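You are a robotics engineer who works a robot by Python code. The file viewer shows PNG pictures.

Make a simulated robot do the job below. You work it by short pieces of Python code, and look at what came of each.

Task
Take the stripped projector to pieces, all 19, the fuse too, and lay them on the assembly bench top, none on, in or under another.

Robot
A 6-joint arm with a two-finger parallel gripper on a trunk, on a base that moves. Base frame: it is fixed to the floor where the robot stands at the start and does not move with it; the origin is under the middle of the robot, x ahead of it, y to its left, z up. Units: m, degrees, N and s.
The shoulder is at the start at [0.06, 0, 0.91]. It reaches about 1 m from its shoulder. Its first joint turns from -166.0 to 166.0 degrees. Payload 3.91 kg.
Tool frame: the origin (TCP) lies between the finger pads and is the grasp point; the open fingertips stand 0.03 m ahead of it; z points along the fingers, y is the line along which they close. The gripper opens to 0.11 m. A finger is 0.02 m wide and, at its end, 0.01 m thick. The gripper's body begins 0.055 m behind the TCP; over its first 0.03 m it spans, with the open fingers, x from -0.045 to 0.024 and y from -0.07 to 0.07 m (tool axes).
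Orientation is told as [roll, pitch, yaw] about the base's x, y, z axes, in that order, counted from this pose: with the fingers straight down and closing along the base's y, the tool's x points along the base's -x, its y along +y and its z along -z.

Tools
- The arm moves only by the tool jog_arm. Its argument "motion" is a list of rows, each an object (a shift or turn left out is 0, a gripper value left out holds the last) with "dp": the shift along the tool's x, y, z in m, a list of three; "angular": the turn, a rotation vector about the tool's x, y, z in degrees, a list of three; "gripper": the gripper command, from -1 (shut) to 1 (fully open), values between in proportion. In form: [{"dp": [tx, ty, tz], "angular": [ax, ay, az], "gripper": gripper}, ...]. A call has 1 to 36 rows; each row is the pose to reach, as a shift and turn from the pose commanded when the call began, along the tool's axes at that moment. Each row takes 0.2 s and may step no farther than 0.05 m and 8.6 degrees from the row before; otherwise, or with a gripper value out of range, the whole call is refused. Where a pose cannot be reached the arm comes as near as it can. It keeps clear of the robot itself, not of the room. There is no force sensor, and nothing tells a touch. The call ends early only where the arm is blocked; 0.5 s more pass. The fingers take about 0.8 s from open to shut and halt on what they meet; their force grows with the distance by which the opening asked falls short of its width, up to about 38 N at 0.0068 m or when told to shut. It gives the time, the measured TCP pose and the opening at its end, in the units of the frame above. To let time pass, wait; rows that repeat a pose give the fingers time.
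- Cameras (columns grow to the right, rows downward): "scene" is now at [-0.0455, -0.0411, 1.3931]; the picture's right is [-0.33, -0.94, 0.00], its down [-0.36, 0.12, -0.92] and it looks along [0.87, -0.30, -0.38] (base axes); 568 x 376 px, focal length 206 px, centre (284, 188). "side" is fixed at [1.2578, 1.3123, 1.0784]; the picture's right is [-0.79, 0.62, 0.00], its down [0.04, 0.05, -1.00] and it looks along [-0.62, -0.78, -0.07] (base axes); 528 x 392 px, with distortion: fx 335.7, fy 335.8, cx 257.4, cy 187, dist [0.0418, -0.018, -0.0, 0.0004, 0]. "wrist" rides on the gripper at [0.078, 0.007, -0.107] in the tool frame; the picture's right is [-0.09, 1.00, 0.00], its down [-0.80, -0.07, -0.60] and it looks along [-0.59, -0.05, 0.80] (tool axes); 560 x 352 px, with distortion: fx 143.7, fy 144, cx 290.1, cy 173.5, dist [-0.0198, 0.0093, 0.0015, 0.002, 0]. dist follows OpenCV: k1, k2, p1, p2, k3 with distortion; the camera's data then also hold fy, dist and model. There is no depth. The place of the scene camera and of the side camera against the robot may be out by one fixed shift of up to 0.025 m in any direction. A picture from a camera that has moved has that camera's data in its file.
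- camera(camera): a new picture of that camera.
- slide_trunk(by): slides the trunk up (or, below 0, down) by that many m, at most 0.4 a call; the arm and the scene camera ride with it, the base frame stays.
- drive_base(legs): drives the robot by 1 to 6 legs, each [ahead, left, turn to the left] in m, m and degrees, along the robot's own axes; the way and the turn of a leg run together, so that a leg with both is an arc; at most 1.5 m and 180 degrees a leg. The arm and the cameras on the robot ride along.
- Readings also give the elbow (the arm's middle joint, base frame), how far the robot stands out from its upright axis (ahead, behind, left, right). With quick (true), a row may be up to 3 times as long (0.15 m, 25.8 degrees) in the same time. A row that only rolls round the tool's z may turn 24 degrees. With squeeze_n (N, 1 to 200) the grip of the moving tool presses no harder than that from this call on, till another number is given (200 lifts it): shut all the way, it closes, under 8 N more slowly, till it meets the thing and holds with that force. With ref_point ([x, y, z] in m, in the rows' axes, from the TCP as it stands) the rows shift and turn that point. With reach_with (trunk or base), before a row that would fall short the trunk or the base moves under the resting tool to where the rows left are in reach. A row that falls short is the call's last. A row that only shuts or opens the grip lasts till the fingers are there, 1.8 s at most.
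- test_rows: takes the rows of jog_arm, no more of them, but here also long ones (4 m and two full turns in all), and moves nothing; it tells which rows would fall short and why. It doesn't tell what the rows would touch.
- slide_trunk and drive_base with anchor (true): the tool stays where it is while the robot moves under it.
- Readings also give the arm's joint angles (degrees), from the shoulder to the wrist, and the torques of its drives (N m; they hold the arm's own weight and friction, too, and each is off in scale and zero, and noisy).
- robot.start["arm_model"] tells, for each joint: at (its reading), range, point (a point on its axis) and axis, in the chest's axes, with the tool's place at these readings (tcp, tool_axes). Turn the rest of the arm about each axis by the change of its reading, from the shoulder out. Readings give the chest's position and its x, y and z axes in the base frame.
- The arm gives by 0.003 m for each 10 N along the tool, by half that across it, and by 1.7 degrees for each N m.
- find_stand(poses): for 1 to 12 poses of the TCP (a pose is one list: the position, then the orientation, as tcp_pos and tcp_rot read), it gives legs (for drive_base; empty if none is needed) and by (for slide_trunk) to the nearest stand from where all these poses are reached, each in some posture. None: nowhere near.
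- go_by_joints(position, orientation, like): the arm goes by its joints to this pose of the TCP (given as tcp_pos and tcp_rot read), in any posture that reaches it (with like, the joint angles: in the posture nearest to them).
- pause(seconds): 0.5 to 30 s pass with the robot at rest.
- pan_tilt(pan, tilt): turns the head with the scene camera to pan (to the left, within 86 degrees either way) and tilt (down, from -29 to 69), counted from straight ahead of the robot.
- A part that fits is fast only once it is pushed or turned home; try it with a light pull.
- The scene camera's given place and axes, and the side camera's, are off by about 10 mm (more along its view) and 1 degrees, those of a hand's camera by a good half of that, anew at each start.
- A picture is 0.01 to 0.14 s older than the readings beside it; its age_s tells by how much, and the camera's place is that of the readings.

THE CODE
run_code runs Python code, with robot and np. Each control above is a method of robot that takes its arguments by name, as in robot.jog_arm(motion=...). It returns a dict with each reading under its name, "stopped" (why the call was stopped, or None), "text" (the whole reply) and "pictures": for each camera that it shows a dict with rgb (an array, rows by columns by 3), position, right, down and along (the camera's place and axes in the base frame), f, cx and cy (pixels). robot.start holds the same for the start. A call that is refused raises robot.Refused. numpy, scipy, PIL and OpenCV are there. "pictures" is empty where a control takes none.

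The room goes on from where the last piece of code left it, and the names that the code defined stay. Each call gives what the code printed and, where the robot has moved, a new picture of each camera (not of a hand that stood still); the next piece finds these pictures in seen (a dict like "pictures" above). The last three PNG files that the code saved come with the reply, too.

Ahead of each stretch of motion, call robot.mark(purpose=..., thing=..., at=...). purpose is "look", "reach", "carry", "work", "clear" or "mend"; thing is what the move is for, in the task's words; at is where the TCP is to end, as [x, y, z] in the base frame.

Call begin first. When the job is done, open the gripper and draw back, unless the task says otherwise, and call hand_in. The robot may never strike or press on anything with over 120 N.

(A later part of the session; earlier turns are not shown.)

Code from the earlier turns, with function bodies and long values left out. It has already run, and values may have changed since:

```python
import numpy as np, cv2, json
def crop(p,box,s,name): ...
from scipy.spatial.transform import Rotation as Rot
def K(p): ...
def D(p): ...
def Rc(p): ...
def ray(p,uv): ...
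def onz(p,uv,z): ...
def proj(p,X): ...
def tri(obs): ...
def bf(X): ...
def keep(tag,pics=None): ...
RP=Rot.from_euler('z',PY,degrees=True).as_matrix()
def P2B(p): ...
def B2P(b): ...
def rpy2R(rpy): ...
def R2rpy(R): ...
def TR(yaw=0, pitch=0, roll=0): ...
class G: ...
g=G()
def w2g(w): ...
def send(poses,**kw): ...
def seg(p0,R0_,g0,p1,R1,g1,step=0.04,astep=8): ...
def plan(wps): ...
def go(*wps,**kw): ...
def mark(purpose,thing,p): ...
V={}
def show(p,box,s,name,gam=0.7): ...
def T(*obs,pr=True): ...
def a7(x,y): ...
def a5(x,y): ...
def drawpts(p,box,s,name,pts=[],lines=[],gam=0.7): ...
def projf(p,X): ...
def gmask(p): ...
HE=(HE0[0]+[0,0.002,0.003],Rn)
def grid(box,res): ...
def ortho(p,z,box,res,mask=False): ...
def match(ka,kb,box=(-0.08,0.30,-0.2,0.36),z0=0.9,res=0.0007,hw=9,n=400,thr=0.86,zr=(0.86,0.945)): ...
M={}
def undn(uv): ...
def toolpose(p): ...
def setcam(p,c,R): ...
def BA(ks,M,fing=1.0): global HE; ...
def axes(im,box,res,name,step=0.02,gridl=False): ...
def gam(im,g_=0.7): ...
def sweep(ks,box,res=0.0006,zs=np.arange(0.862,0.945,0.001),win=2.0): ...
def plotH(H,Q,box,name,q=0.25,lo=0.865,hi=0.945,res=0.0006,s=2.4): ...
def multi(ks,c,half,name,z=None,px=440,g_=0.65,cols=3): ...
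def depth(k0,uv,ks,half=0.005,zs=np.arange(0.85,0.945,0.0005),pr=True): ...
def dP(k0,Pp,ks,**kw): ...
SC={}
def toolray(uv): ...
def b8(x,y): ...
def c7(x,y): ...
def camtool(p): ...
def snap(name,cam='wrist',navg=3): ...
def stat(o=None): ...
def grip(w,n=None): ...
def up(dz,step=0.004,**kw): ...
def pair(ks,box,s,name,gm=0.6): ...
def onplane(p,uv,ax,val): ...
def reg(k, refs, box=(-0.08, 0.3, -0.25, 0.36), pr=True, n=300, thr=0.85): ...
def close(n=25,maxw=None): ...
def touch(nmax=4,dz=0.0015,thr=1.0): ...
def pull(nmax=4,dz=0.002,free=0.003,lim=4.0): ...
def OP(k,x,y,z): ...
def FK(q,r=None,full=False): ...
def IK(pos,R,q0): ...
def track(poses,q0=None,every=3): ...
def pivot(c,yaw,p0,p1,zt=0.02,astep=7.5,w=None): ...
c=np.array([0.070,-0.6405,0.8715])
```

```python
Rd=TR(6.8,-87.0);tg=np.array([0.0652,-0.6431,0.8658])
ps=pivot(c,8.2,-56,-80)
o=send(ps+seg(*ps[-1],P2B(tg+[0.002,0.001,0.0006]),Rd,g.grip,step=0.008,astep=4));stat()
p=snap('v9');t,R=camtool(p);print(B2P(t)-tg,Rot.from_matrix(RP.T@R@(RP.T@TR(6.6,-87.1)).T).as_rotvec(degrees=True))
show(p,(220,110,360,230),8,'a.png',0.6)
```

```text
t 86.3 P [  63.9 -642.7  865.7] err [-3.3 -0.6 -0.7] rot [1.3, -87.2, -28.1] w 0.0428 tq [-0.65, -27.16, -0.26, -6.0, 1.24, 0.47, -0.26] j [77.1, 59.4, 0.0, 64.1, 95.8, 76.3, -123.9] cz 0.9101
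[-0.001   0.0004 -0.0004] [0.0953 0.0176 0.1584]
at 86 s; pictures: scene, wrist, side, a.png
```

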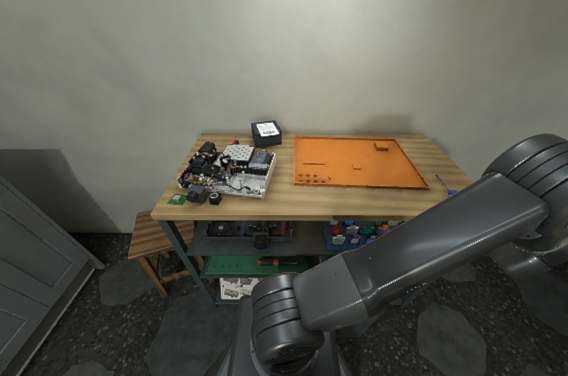

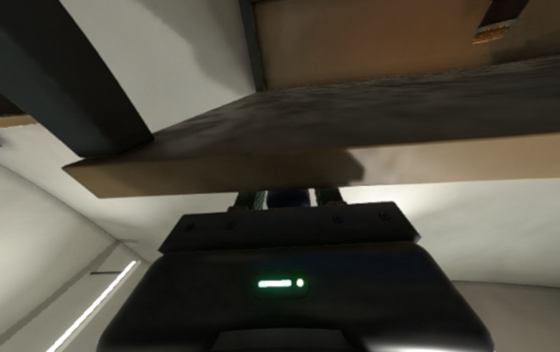

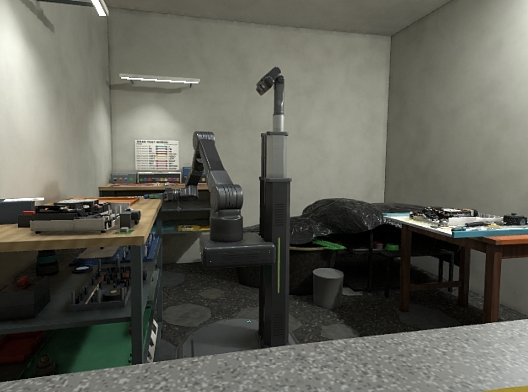

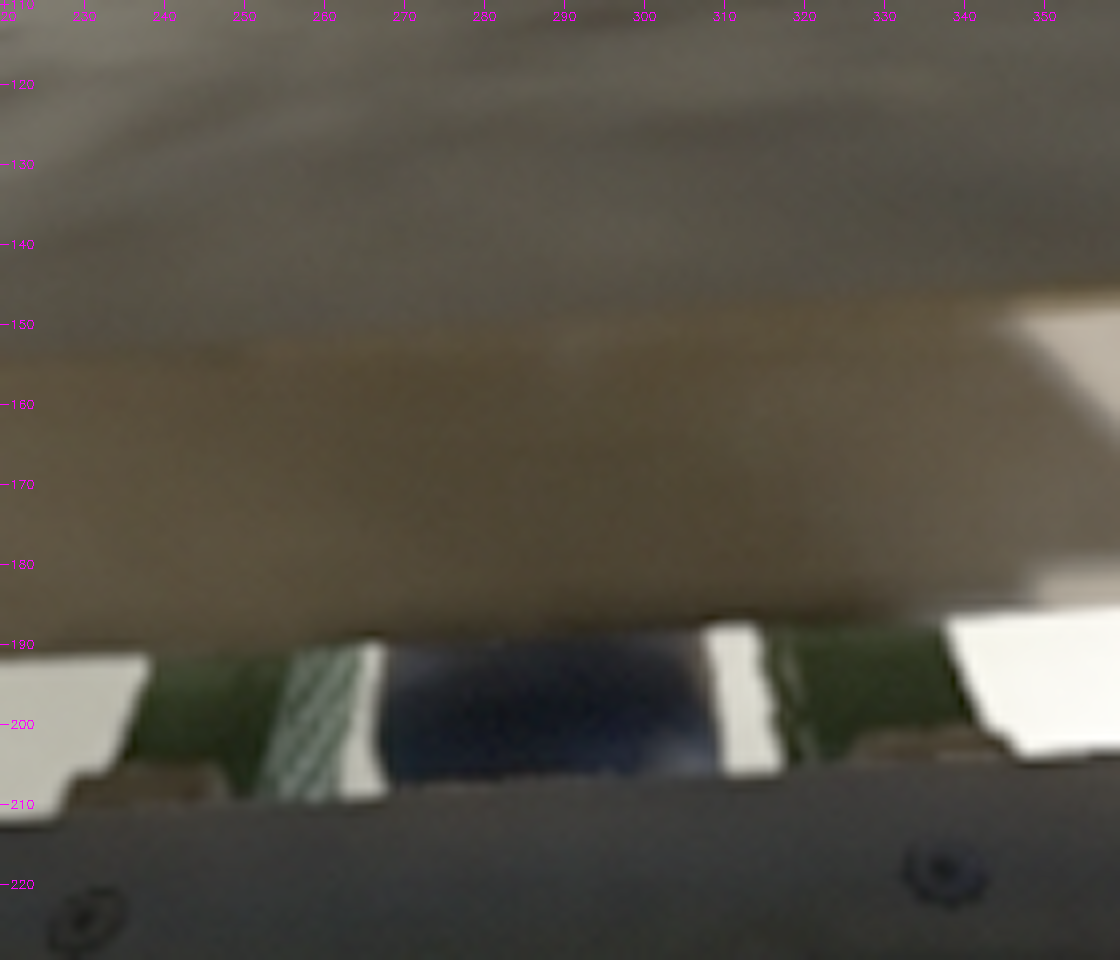

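```python
close(200,0.036)
snap('v10')
mark('carry','screwdriver',[0.075,0.2,1.10])
up(0.012,0.006)
r=robot.slide_trunk(by=0.12);g.r=r;g.pos=g.pos+[0,0,0.12];stat()
ps=plan([{'p':[0.06,-0.52,1.07],'R':TR(5,-50)},{'p':[0.06,-0.33,1.11],'R':TR(2,-8)},{'p':[0.06,-0.25,1.115],'R':TR(0,0)}])
print([round(B2P(p_+R_[:,2]*0.158)[2],3) for p_,R_,_ in ps]);track(ps,every=4)
p=snap('v11');show(p,(220,90,360,215),8,'a.png',0.7)
```

```text
t 87.3 P [  64.5 -643.9  866. ] err [-2.7 -1.8 -0.4] rot [3.8, -87.0, -30.8] w 0.0327 tq [-0.61, -27.62, -0.06, -6.03, 1.3, 0.66, -0.19] j [77.1, 59.5, 0.0, 63.9, 95.7, 76.2, -123.7] cz 0.9101
t 88.2 P [  64.1 -644.   878.4] err [-3.1 -1.9 -0. ] rot [3.9, -86.9, -30.6] w 0.0327 tq [-0.55, -27.53, -0.4, -6.19, 1.43, 0.69, -0.27] j [77.1, 58.2, 0.0, 64.0, 95.4, 76.1, -122.4] cz 0.9101
t 90.2 P [  64.5 -642.4  997. ] err [-2.7 -0.3 -1.4] rot [3.5, -87.1, -30.4] w 0.0327 tq [-0.88, -27.3, -0.26, -6.15, 1.42, 0.61, -0.21] j [77.1, 58.3, 0.0, 64.0, 95.4, 76.1, -122.5] cz 1.0295
[np.float64(0.984), np.float64(0.979), np.float64(0.974), np.float64(0.971), np.float64(0.968), np.float64(0.961), np.float64(0.956), np.float64(0.952), np.float64(0.95), np.float64(0.951), np.float64(0.954), np.float64(0.954), np.float64(0.956), np.float64(0.957)]
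0 [  75.   52.    0.   69.   90.   70. -119.] 0.0 wrist [-135. -640. 1050.] elbow [-235. -412. 1334.]
4 [ 61.  31.   0.  79.  54.  52. -86.] 0.0 wrist [ -97. -534. 1202.] elbow [-250. -272. 1424.]
8 [ 38.  20.   0.  86.  14.  56. -39.] 0.0 wrist [ -17. -398. 1287.] elbow [-270. -181. 1450.]
12 [ 20.  19.   0.  85.   0.  74. -12.] 0.0 wrist [  50. -277. 1318.] elbow [-268. -148. 1453.]
13 [16. 19.  0. 85. -0. 76. -7.] 0.0 wrist [  60. -250. 1320.] elbow [-267. -143. 1453.]
at 90 s; pictures: scene, wrist, side, a.png
```

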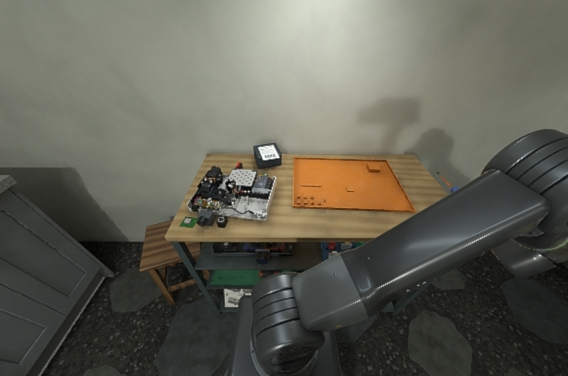

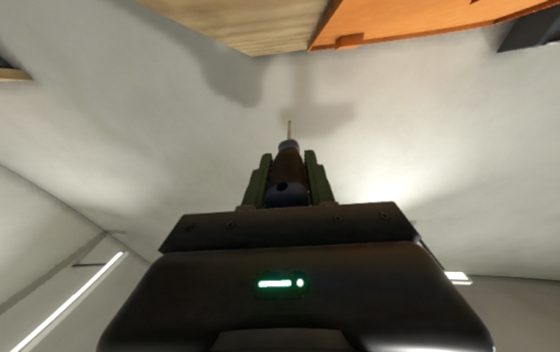

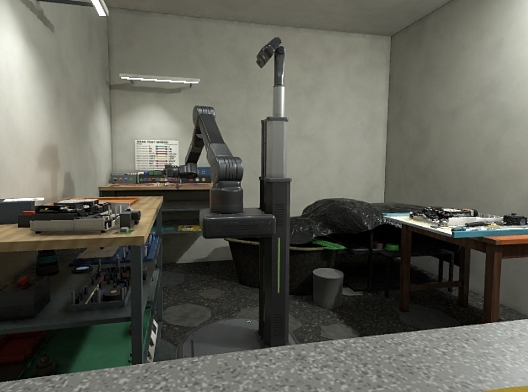

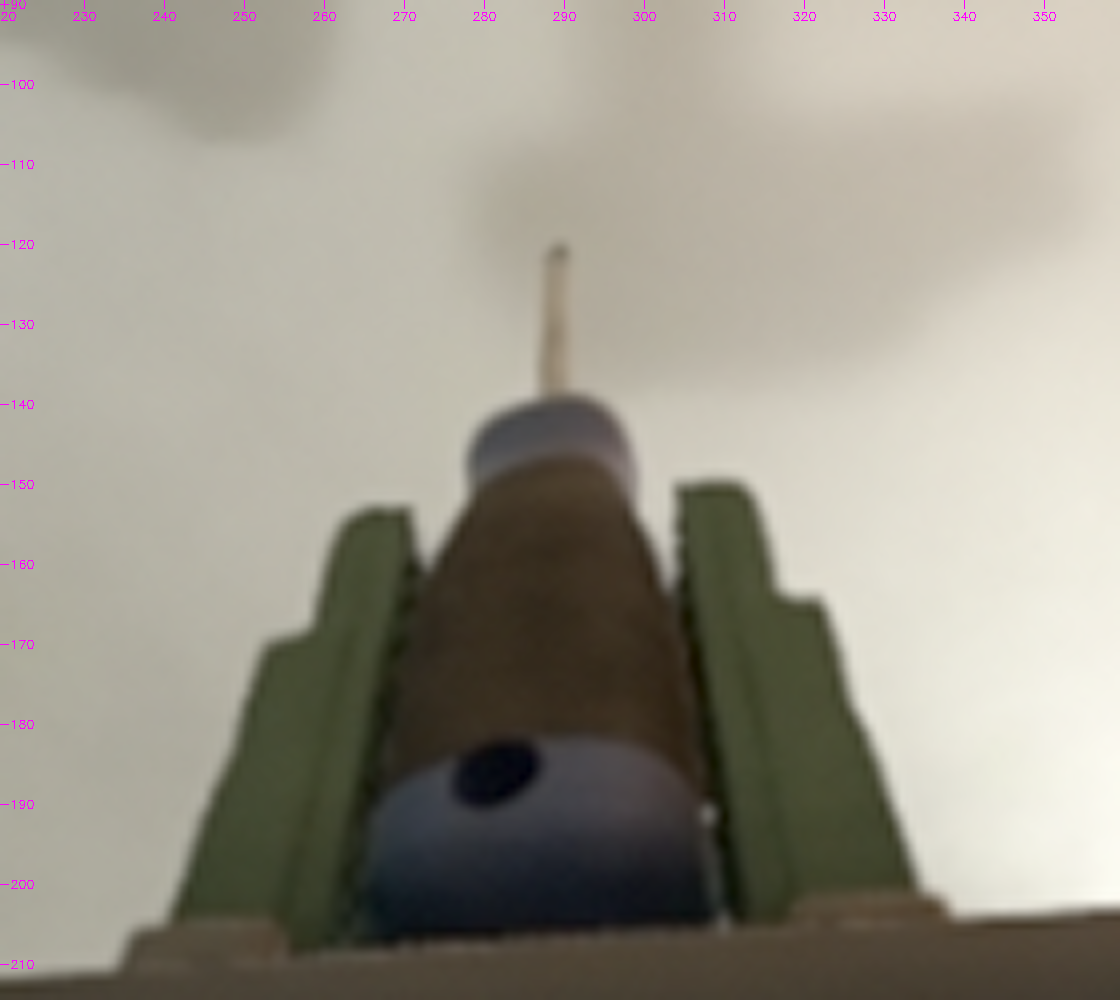

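```python
o_,d_=toolray((289.3,119.8))
for z in(0.15,0.156,0.162): print((o_+d_*(z-o_[2])/d_[2])*1000)
send(plan([{'p':[0.06,-0.52,1.07],'R':TR(5,-50)},{'p':[0.062,-0.33,1.11],'R':TR(2,-8)},{'p':[0.065,-0.2,1.12],'R':TR(0,0)},{'p':[0.076,0.17,1.12],'step':0.048},{'p':[0.077,0.204,1.095]}]));stat()
p=snap('e1');q=snap('e1s','side');s=snap('e1c','scene')
show(p,(250,80,330,150),14,'a.png',0.6);show(q,(50,130,130,225),11,'b.png')
```

```text
[  5.6553   2.1194 150.    ]
[  3.9072   1.9696 156.    ]
[  2.1591   1.8198 162.    ]
t 96.3 P [  73.5  203.7 1094.9] err [-3.5 -0.3 -0.1] rot [-0.1, -0.2, -33.5] w 0.0327 tq [-1.06, -20.77, -0.2, -8.27, -0.93, 0.03, -0.2] j [-35.8, 33.1, 0.0, 67.9, -0.2, 78.9, 44.1] cz 1.0307
at 96 s; pictures: scene, wrist, side, a.png, b.png
```

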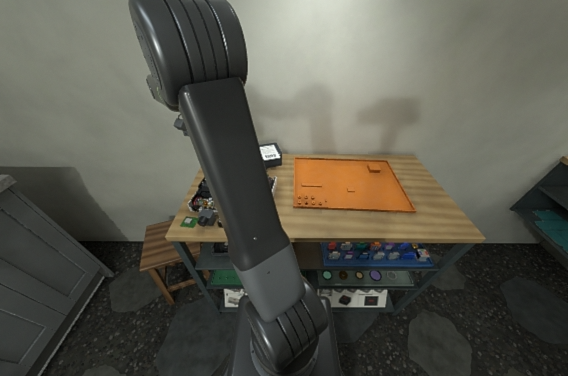

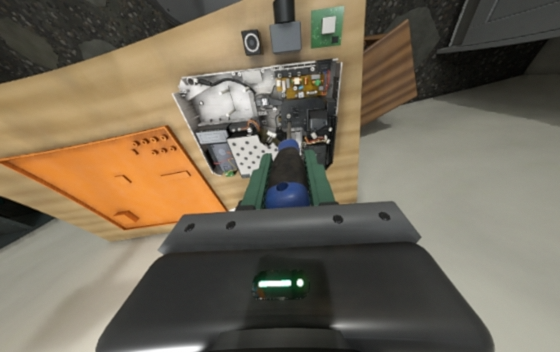

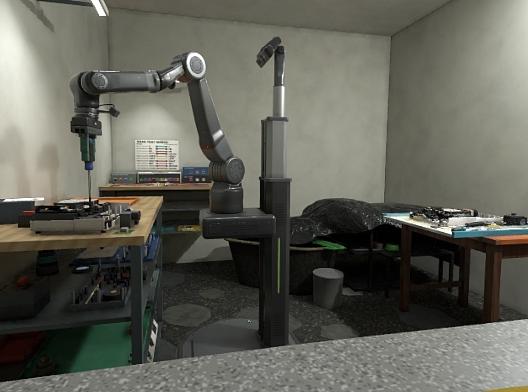

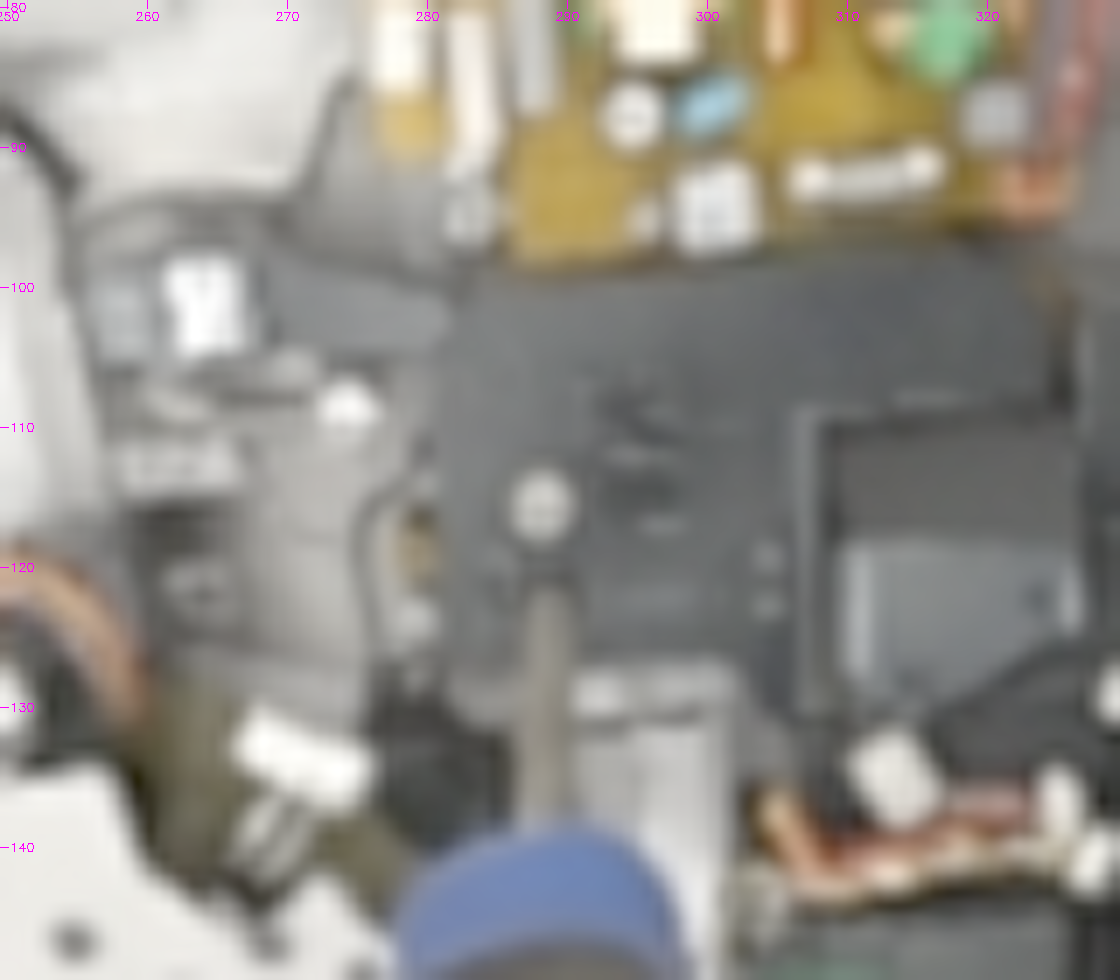

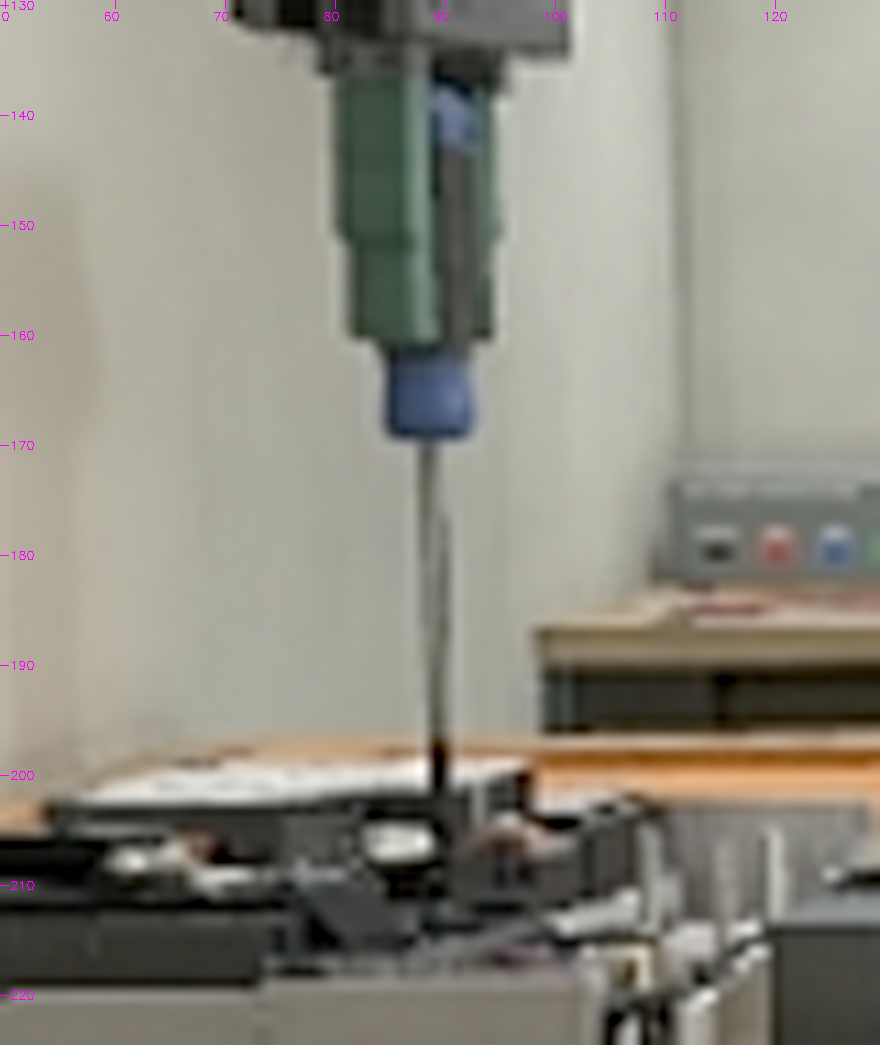

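```python
mark('reach','screw',[0.075,0.203,1.06])
go({'R':TR(-60),'astep':20});snap('e2');snap('e2s','side',6)
go({'R':TR(-120),'astep':20});snap('e3');snap('e3s','side',6)
bg=V['l4s']['rgb'].astype(float)
def shaft(k,rows=range(171,200),cols=(84,96)):
    im=V[k]['rgb'].astype(float);sc=np.median((im[150:200,100:108]+1)/(bg[150:200,100:108]+1))
    d=1-(im.mean(-1)+1)/(bg.mean(-1)*sc+1);out=[]
    for y in rows:
        v=np.clip(d[y,cols[0]:cols[1]],0,None);v=np.clip(v-0.25*v.max(),0,None);out.append((y,(v*np.arange(*cols)).sum()/v.sum()))
    out=np.array(out);f=np.polyfit(out[:,0]-203,out[:,1],1);return f,np.std(np.polyval(f,out[:,0]-203)-out[:,1])
for k in('e1','e2','e3'): print(k,shaft(k+'s'),proj(V['e1s'],[camtool(V[k])[0]+camtool(V[k])[1][:,2]*0.16]))
pair(['e1s','e2s','e3s'],(70,130,110,215),12,'a.png')
pair(['e1','e2','e3'],(270,100,310,145),13,'b.png')
```

```text
t 97.4 P [  75.1  203.4 1095.8] err [-1.9 -0.6  0.8] rot [-0.1, -0.1, -93.5] w 0.0327 tq [-0.29, -21.12, -0.09, -7.83, -0.88, -0.08, -0.3] j [-35.6, 33.2, 0.0, 67.5, 0.1, 79.4, 103.9] cz 1.0307
t 98.6 P [  75.7  203.2 1095.3] err [-1.3 -0.8  0.3] rot [0.2, 0.1, -153.3] w 0.0327 tq [-0.73, -20.25, -0.13, -8.41, -0.89, 0.01, -0.23] j [-35.6, 33.1, 0.0, 67.8, -0.2, 79.0, 163.9] cz 1.0307
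e1 (array([ 0.0394, 89.7638]), np.float64(0.17563935928925314)) [[ 87.5343 208.6296]]
e2 (array([ 0.0126, 88.6465]), np.float64(0.1160433659649012)) [[ 87.3093 208.277 ]]
e3 (array([ 0.0354, 88.6815]), np.float64(0.13773883759431596)) [[ 87.1075 208.4027]]
at 99 s; pictures: scene, wrist, side, a.png, b.png
```

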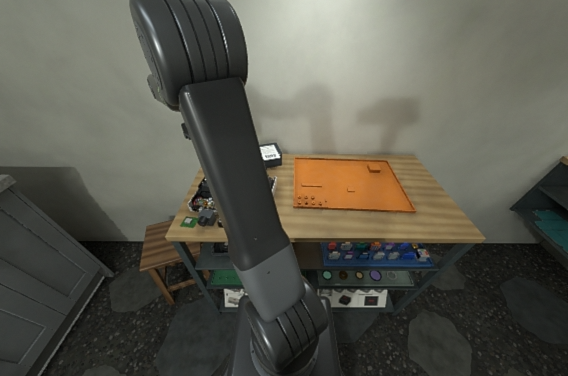

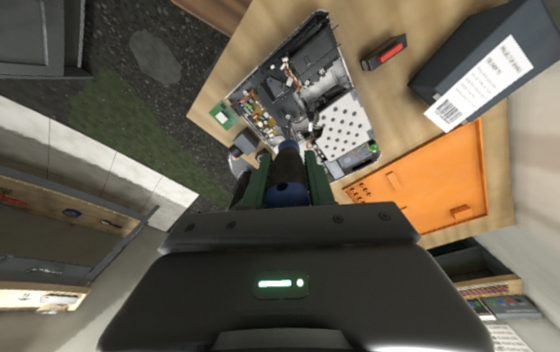

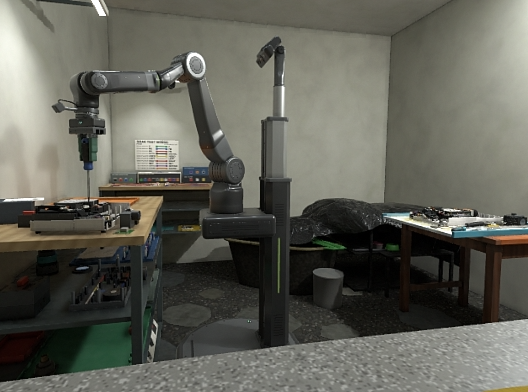

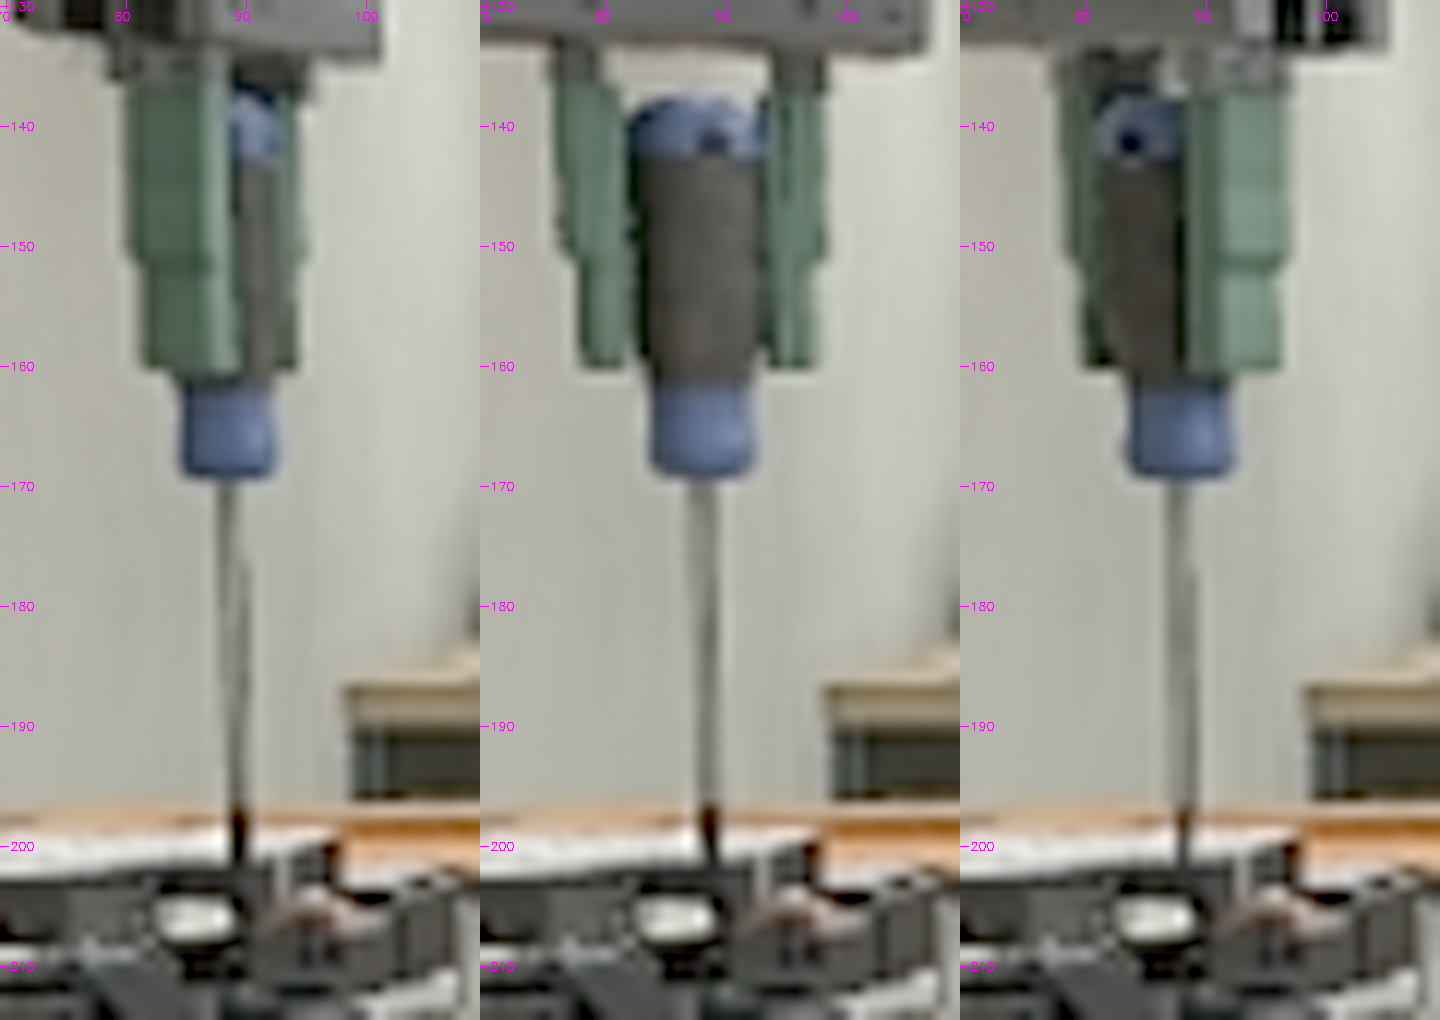

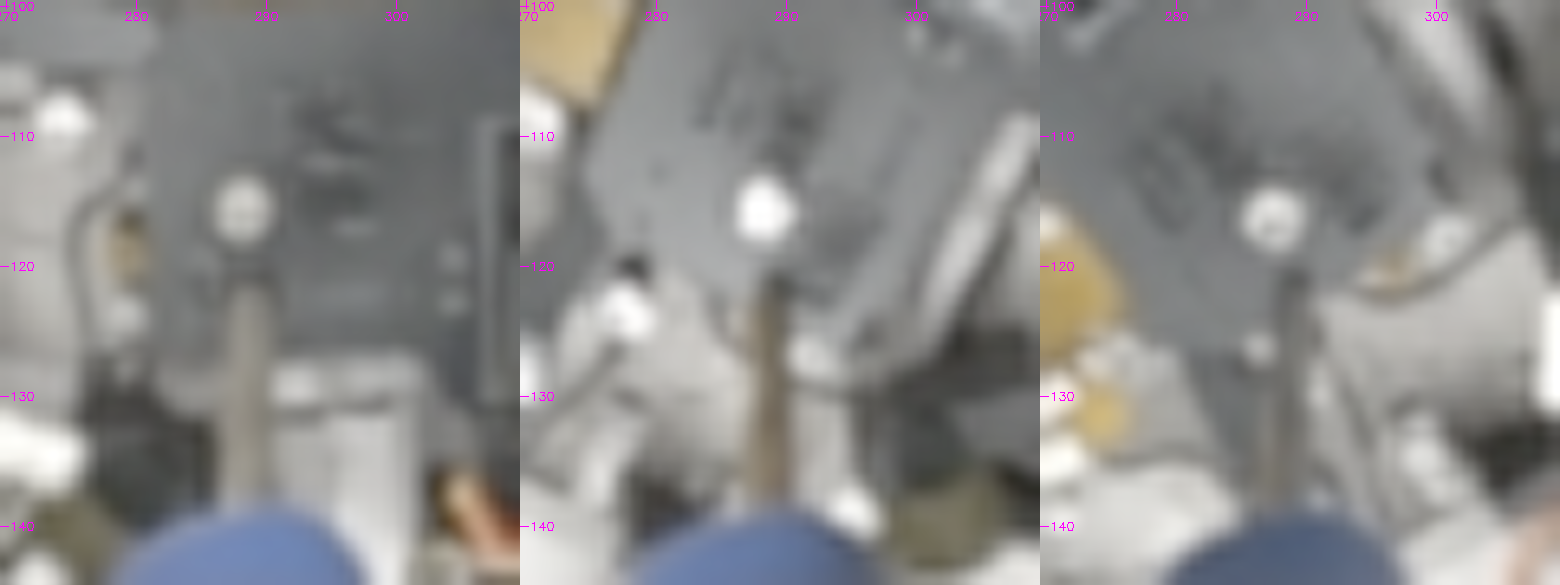

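```python
for k in('e1','e2','e3'):
    for kb in ['w1','w2','w3','l4','k1','m4']: M[k,kb]=match(k,kb,box=(-0.02,0.22,-0.02,0.31),thr=0.85,n=150)
for a,b in(('e1','e2'),('e1','e3'),('e2','e3')): M[a,b]=match(a,b,box=(-0.1,0.45,-0.2,0.31),zr=(0.85,0.935),n=200)
ks=['w1','w2','w3','w4','w5','l1','l4','d1','p1','m1','m4','k1','n1','e1','e2','e3']
Ms={k:v[:50] for k,v in M.items()}
BA(ks,Ms)
def tproj(x): return projf({'position':HE[0],'right':HE[1][:,0],'down':HE[1][:,1],'along':HE[1][:,2],'f':143.7,'fy':144,'cx':290.1,'cy':173.5,'dist':V['w2']['dist']},np.array(x))
print(tproj([0,0,0.158]),tproj([0,0,0.197]))
o_,d_=toolray((289.0,119.8))
for z in(0.156,0.159,0.162): print((o_+d_*(z-o_[2])/d_[2])*1000)
for k in('e1','e2','e3'):
    t,R=camtool(V[k]);print(k,B2P(t+R[:,2]*0.159),shaft(k+'s')[0][1]-proj(V['e1s'],[t+R[:,2]*0.159])[0,0],[round(float((proj(V['e1s'],[t+R@[a,b,0.159]])-proj(V['e1s'],[t+R[:,2]*0.159]))[0,0]),3) for a,b in((.001,0),(0,.001))])
zs=np.arange(0.87,0.93,0.0005)
for nm,k,uv,o in [('duct1','w3',(260.7,114.5),['w1','w2','l1','l4','e1','e2','e3']),('duct2','w3',(240.3,104.8),['w1','w2','l1','l4','d1','e1','e2']),('psu','w3',(201.8,135.3),['w1','w2','l1','l4','e1','e2','e3']),('fb1','w3',(252,83),['w1','l1','l4','d1','e1','e2']),('fb2','w3',(321,68),['w1','l4','e2','e3']),('fan1','w2',(303.3,92.3),['w1','l1','l4','e3']),('fan2','l6',(326,26.5),['w2','w3','l4','e3'])]:
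    print(nm,end=' ');SC[nm]=depth(k,uv,o,zs=zs)
```

```text
he [ 2.454   1.6416  1.4497 -0.3177  0.188   0.3668] sd [0.3965 0.3196 0.5691 0.0846 0.0853 0.0904] med 0.10437765318330054 3884
[[-0.22  0.67 -0.04 -0.1   0.07 -0.09]
 [-0.23 -0.08 -0.45  0.02 -0.01  0.05]
 [ 0.22  0.19 -0.32 -0.01 -0.02  0.04]
 [ 0.06 -0.89 -0.07 -0.08 -0.   -0.05]
 [-0.71  0.04 -0.63 -0.02  0.06 -0.02]
 [ 0.14  0.16  0.11  0.12 -0.02 -0.02]
 [-0.49  0.1   0.42 -0.01 -0.03  0.02]
 [-0.59 -0.2   0.41  0.14 -0.06 -0.02]
 [-0.45  0.33 -0.04  0.03  0.05  0.01]
 [ 0.3  -0.09  0.37  0.07 -0.    0.02]
 [ 0.59 -0.39  0.42 -0.08 -0.04 -0.01]
 [-0.01  0.24 -0.07  0.   -0.   -0.02]
 [ 0.33 -0.29 -0.13 -0.03 -0.01  0.01]
 [ 0.47  0.15  0.31 -0.09 -0.03  0.03]
 [ 0.16  0.27 -0.17  0.04 -0.02 -0.01]
 [ 0.44 -0.22 -0.12  0.   -0.01  0.06]]
[[0.1, -0.2, 0.0], [0.3, -0.5, 0.1], [-0.2, -0.0, 0.1], [-0.1, -0.7, -0.0], [-0.0, 0.9, 0.1], [-0.1, 1.0, 0.2]]
[288.3914 121.9901] [288.4424 116.033 ]
[  4.3518   1.514  156.    ]
[  3.4789   1.4345 159.    ]
[  2.606    1.3551 162.    ]
e1 [0.075  0.2033 0.9357] 2.4454607607461014 [0.331, -0.133]
e2 [0.0753 0.2029 0.9363] 1.3915292798747032 [0.05, -0.353]
e3 [0.0765 0.2024 0.9359] 1.76274302917912 [-0.281, -0.221]
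duct1 [ 74.5 202.8 896.5] ncc [0.93 0.92 0.92 0.92 0.93 0.92 0.95] each [896.5 897.  896.  896.  896.  895.  896.5]
duct2 [ 61.7 174.9 885.5] ncc [0.83 0.7  0.74 0.74 0.74 0.81 0.79] each [885.5 887.  887.  887.  885.5 883.  892. ]
psu [ 89.  121.4 915. ] ncc [ 0.76  0.81  0.9   0.78  0.8  -0.16  0.72] each [914.5 915.5 915.5 916.  916.  930.  915.5]
fb1 [ 38.1 196.3 881. ] ncc [0.88 0.8  0.87 0.9  0.91 0.93] each [880.  882.5 882.  881.5 878.5 881. ]
fb2 [ 30.5 287.6 870. ] ncc [0.47 0.33 0.58 0.56] each [877.5 878.5 870.  870. ]
fan1 [135.7 233.2 913.5] ncc [0.83 0.59 0.62 0.79] each [910.  913.5 918.5 912. ]
fan2 [163.3 233.3 909. ] ncc [0.5  0.47 0.43 0.54] each [909.5 907.5 908.5 911.5]
at 99 s; pictures: none, as the robot has not moved
```

```python
TIP=np.array([0.002,0.0015,0.159])
REF=['w1','w2','w3','l4','k1','m4','e1','e2','e3']
def regq(k,refs=None,box=(-0.02,0.22,-0.02,0.31)): return reg(k,refs or REF,box=box,n=150)
def tipP(k):
    t,R=camtool(V[k]);return B2P(t+R@TIP)
def aimshow(k,S,name,s=22):
    u=projf(V[k],P2B(S));t,R=camtool(V[k]);a=tproj(TIP)
    drawpts(V[k],(270,102,308,140),s,name,[u,a],gam=0.7)
SC['duct1']=np.array([0.0745,0.2028,0.899])
d=SC['duct1']+[0,0,0.005]-tipP('e3');print(d)
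go({'p':B2P(g.pos)+d,'step':0.012})
snap('e4');regq('e4');print(tipP('e4')*1000);aimshow('e4',SC['duct1'],'a.png')
q=snap('e4s','side');show(q,(70,170,110,225),14,'b.png')
```

```text
[-0.0043 -0.0006 -0.032 ]
t 99.6 P [  70.   201.4 1061.9] err [-2.7 -2.  -1.1] rot [0.2, 0.0, -153.4] w 0.0327 tq [-0.35, -20.22, -0.28, -7.85, -0.83, -0.08, -0.27] j [-35.8, 34.1, 0.0, 71.7, -0.2, 74.1, 164.2] cz 1.0307
e4 shift [1.57 0.06 0.55] [ 0.1  -0.01  0.02] n 581 med 0.098 tcp [  71.7  200.6 1061.9]
[ 74.1527 201.4214 902.9383]
at 100 s; pictures: scene, wrist, side, a.png, b.png
```

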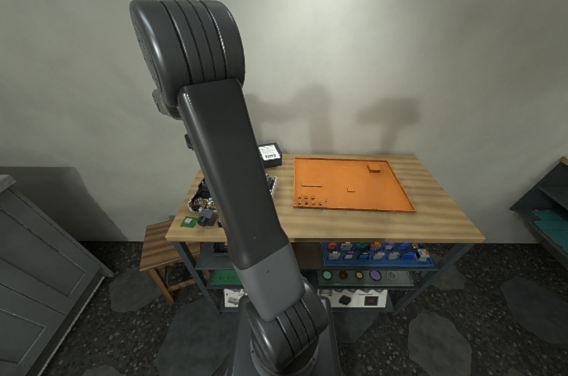

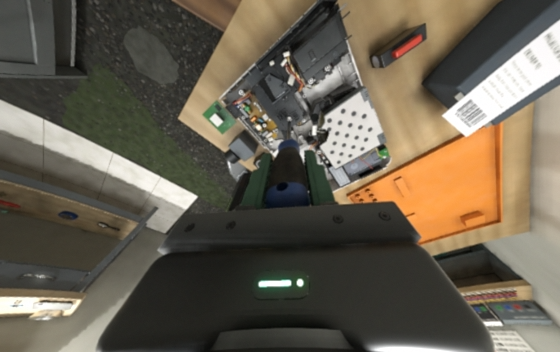

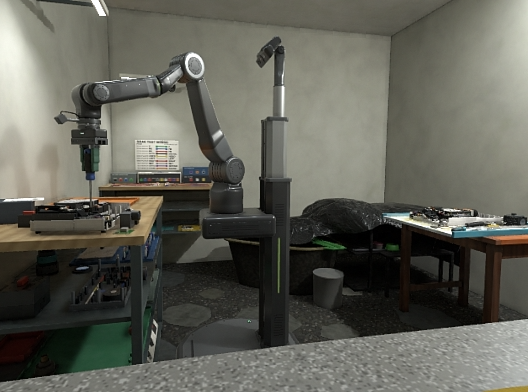

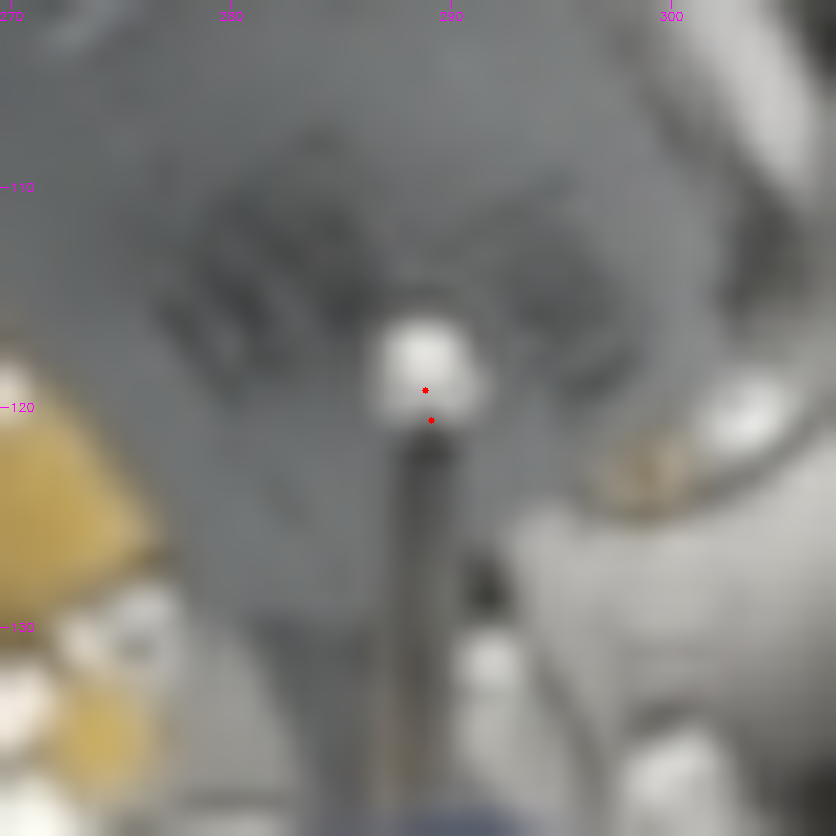

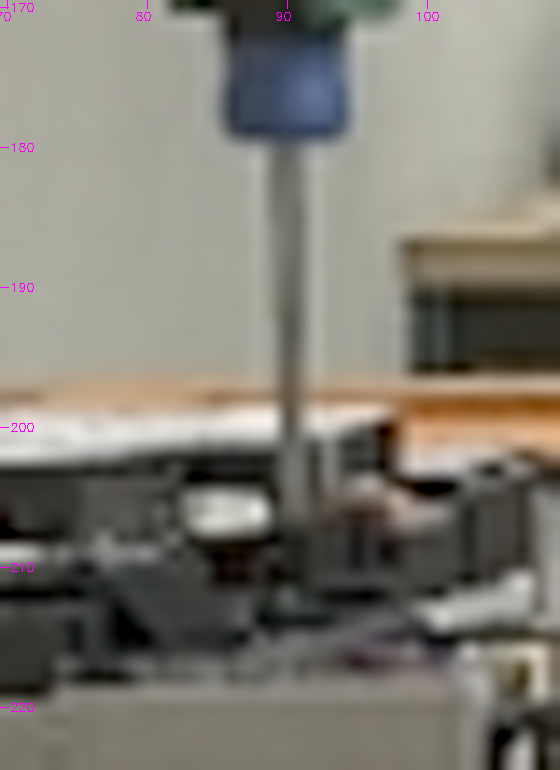

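```python
mark('work','screw',[0.0722,0.202,1.055])
go({'p':B2P(g.pos)+[0.0003,0.0012,-0.003]})
for i in range(5):
    t=g.r['joint torques']
    if t[1]>-18.5 and t[3]>-6.8: break
    up(-0.0015)
snap('e5');regq('e5');print(tipP('e5')*1000);aimshow('e5',SC['duct1'],'a.png')
```

```text
t 100.1 P [  71.1  202.4 1059. ] err [-1.9 -2.2 -1. ] rot [0.2, 0.0, -153.4] w 0.0327 tq [-0.67, -21.07, -0.16, -7.88, -0.83, -0.13, -0.27] j [-35.9, 34.3, 0.0, 71.9, -0.2, 73.8, 164.3] cz 1.0307
t 100.8 P [  70.7  203.  1057.8] err [-2.3 -1.6 -0.7] rot [0.2, 0.1, -153.4] w 0.0327 tq [-0.37, -21.32, 0.13, -7.9, -0.58, -0.06, -0.23] j [-36.0, 34.5, 0.0, 72.0, -0.2, 73.5, 164.4] cz 1.0307
t 101.3 P [  70.3  202.2 1057.1] err [-2.7 -2.4  0.1] rot [0.4, 0.2, -153.5] w 0.0327 tq [-1.07, -19.89, 0.04, -6.56, -0.52, 0.23, -0.18] j [-36.1, 34.3, 0.0, 72.3, -0.4, 73.1, 164.5] cz 1.0308
t 101.6 P [  70.7  202.1 1056.7] err [-2.3 -2.5  1.2] rot [0.4, 0.2, -153.5] w 0.0327 tq [-0.62, -18.38, -0.13, -6.49, -0.33, 0.37, -0.23] j [-36.0, 34.4, 0.0, 72.3, -0.4, 73.0, 164.5] cz 1.0308
e5 shift [0.95 0.77 0.43] [ 0.03 -0.    0.11] n 544 med 0.095 tcp [  71.7  202.3 1056.8]
[ 75.1928 203.2114 897.866 ]
at 102 s; pictures: scene, wrist, side, a.png
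```

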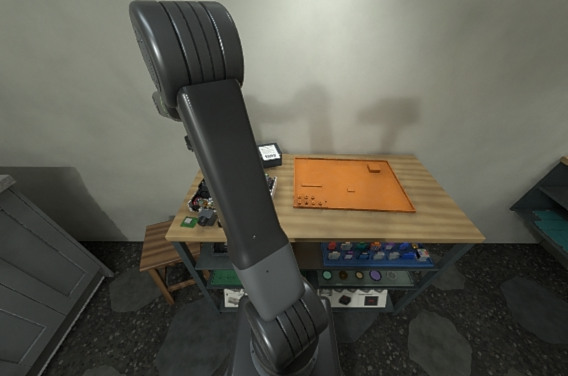

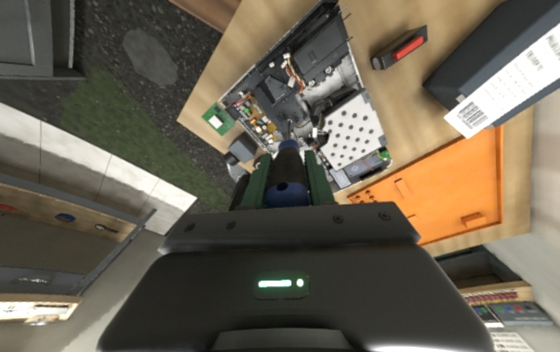

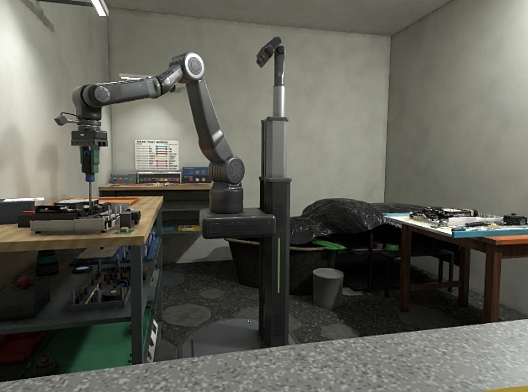

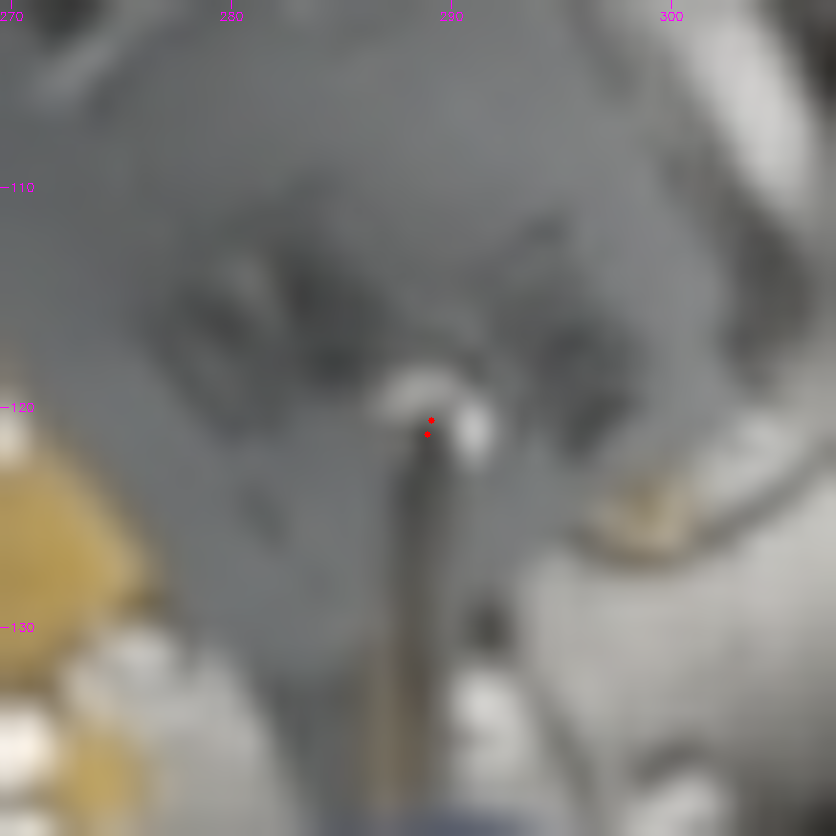

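```python
def turn(deg,astep=8.4,dz=0,tip=None,**kw):
    tip=TIP if tip is None else tip
    n_=int(np.ceil(abs(deg)/astep));c0=g.pos+g.R@tip;ps=[]
    for i in range(1,n_+1):
        R=Rot.from_euler('z',deg*i/n_,degrees=True).as_matrix()@g.R;ps.append((c0-R@tip+[0,0,dz*i/n_],R,g.grip))
    o=send(ps,**kw);stat();return o
for i,a in enumerate((50,75,100)):
    turn(a);snap('e6%d'%i)
pair(['e60','e61','e62'],(274,106,304,140),16,'a.png',0.7)
for i in range(3): regq('e6%d'%i);print(tipP('e6%d'%i)*1000)
```

```text
t 103.2 P [  73.8  201.2 1055.8] err [-0.8 -1.9  0.3] rot [0.2, 0.1, -103.8] w 0.0327 tq [-0.62, -19.09, -0.09, -6.58, -0.26, 0.38, -0.24] j [-35.6, 34.6, 0.0, 72.0, 0.0, 73.2, 114.2] cz 1.0307
t 105.3 P [  74.8  202.7 1055.8] err [-2.5 -1.6  0.3] rot [-0.2, -0.2, -28.5] w 0.0327 tq [-0.76, -19.7, -0.08, -6.41, -0.62, 0.0, -0.27] j [-35.7, 35.0, 0.0, 71.4, -0.3, 73.5, 39.1] cz 1.0307
t 108.2 P [  74.8  204.8 1056.3] err [-1.3 -3.1  0.8] rot [0.1, 0.2, 71.4] w 0.0327 tq [-1.31, -19.48, -0.1, -7.15, -0.26, -0.13, -0.21] j [-35.9, 35.2, 0.0, 71.0, -0.2, 73.9, -60.6] cz 1.0307
e60 shift [ 0.55 -0.36  0.33] [-0.07 -0.04 -0.16] n 587 med 0.109 tcp [  73.7  200.6 1055.8]
[ 74.8648 203.3678 896.8327]
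e61 shift [ 0.22 -0.23  0.67] [-0.15  0.01 -0.02] n 572 med 0.106 tcp [  75.9  202.7 1056.3]
[ 74.4459 203.142  897.2738]
e62 shift [0.63 0.43 0.53] [-0.02 -0.12 -0.09] n 381 med 0.115 tcp [  75.4  205.2 1056.7]
[ 74.8266 202.3778 897.7269]
at 108 s; pictures: scene, wrist, side, a.png
```

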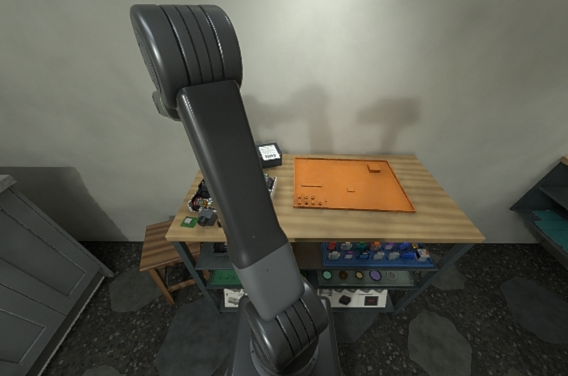

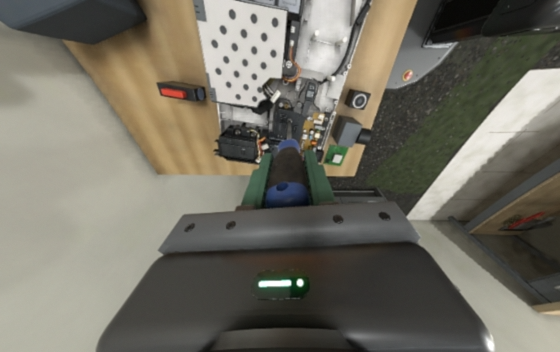

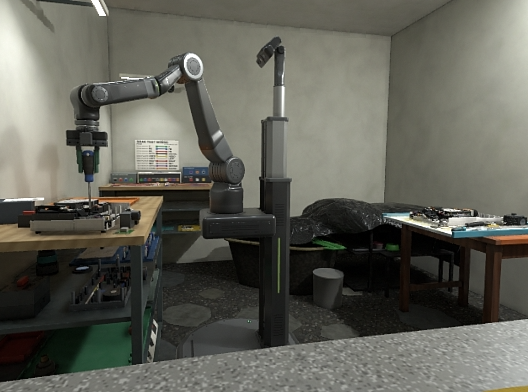

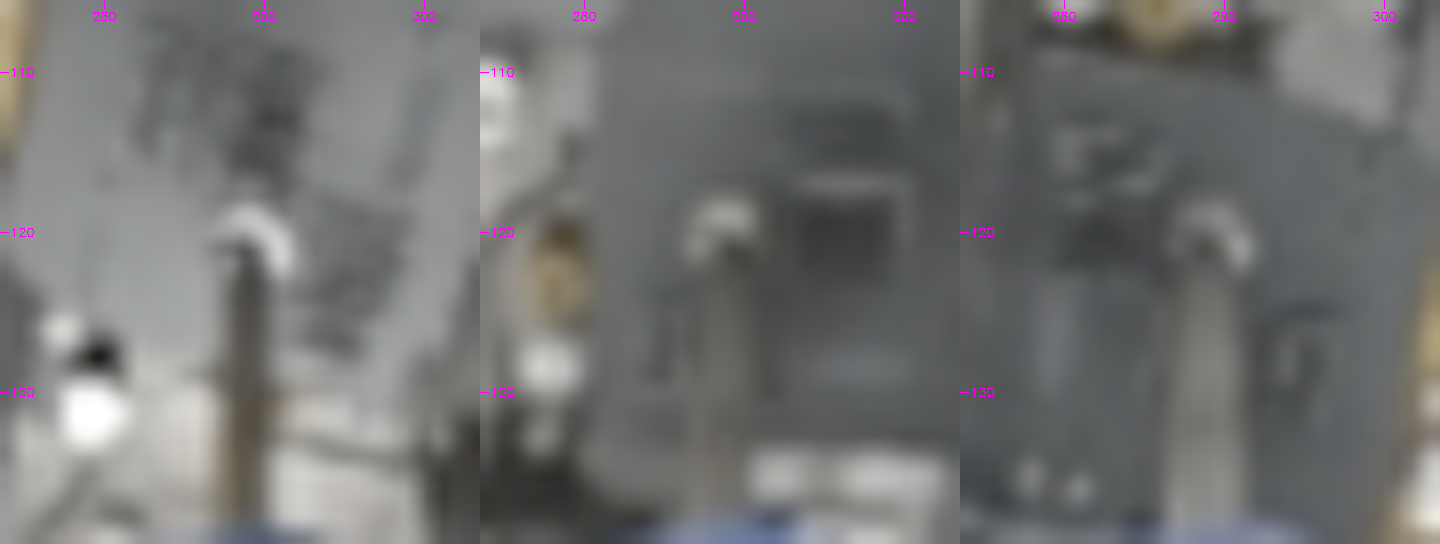

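```python
turn(105,dz=0.0005);snap('e63');regq('e63');print(tipP('e63')*1000)
up(0.012,0.004)
snap('e7');regq('e7');print(tipP('e7')*1000)
pair(['e63','e7'],(274,106,304,140),20,'a.png',0.7)
q=snap('e7s','side',6);pair(['e4s','e7s'],(75,190,105,222),20,'b.png')
```

```text
t 111.1 P [  70.6  203.8 1057.6] err [-2.2 -2.1  1.6] rot [0.3, 0.3, 176.3] w 0.0327 tq [-1.01, -18.7, -0.09, -7.16, -0.1, -0.04, -0.29] j [-36.1, 34.5, 0.0, 72.0, -0.4, 73.2, -165.3] cz 1.0307
e63 shift [ 1.04  0.43 -0.26] [-0.02  0.01  0.06] n 433 med 0.115 tcp [  71.7  203.4 1056.7]
[ 75.3365 202.9224 897.7665]
t 112.0 P [  70.1  204.4 1068. ] err [-2.7 -1.4 -0. ] rot [-0.2, -0.1, 176.3] w 0.0327 tq [-0.5, -20.75, 0.17, -8.5, -0.94, 0.03, -0.26] j [-36.0, 34.0, 0.0, 70.9, 0.2, 75.0, -165.4] cz 1.0307
e7 shift [ 0.39  1.08 -0.35] [-0.12  0.01  0.02] n 465 med 0.118 tcp [  70.7  204.5 1067.1]
[ 73.0036 204.2565 908.0784]
at 112 s; pictures: scene, wrist, side, a.png, b.png
```

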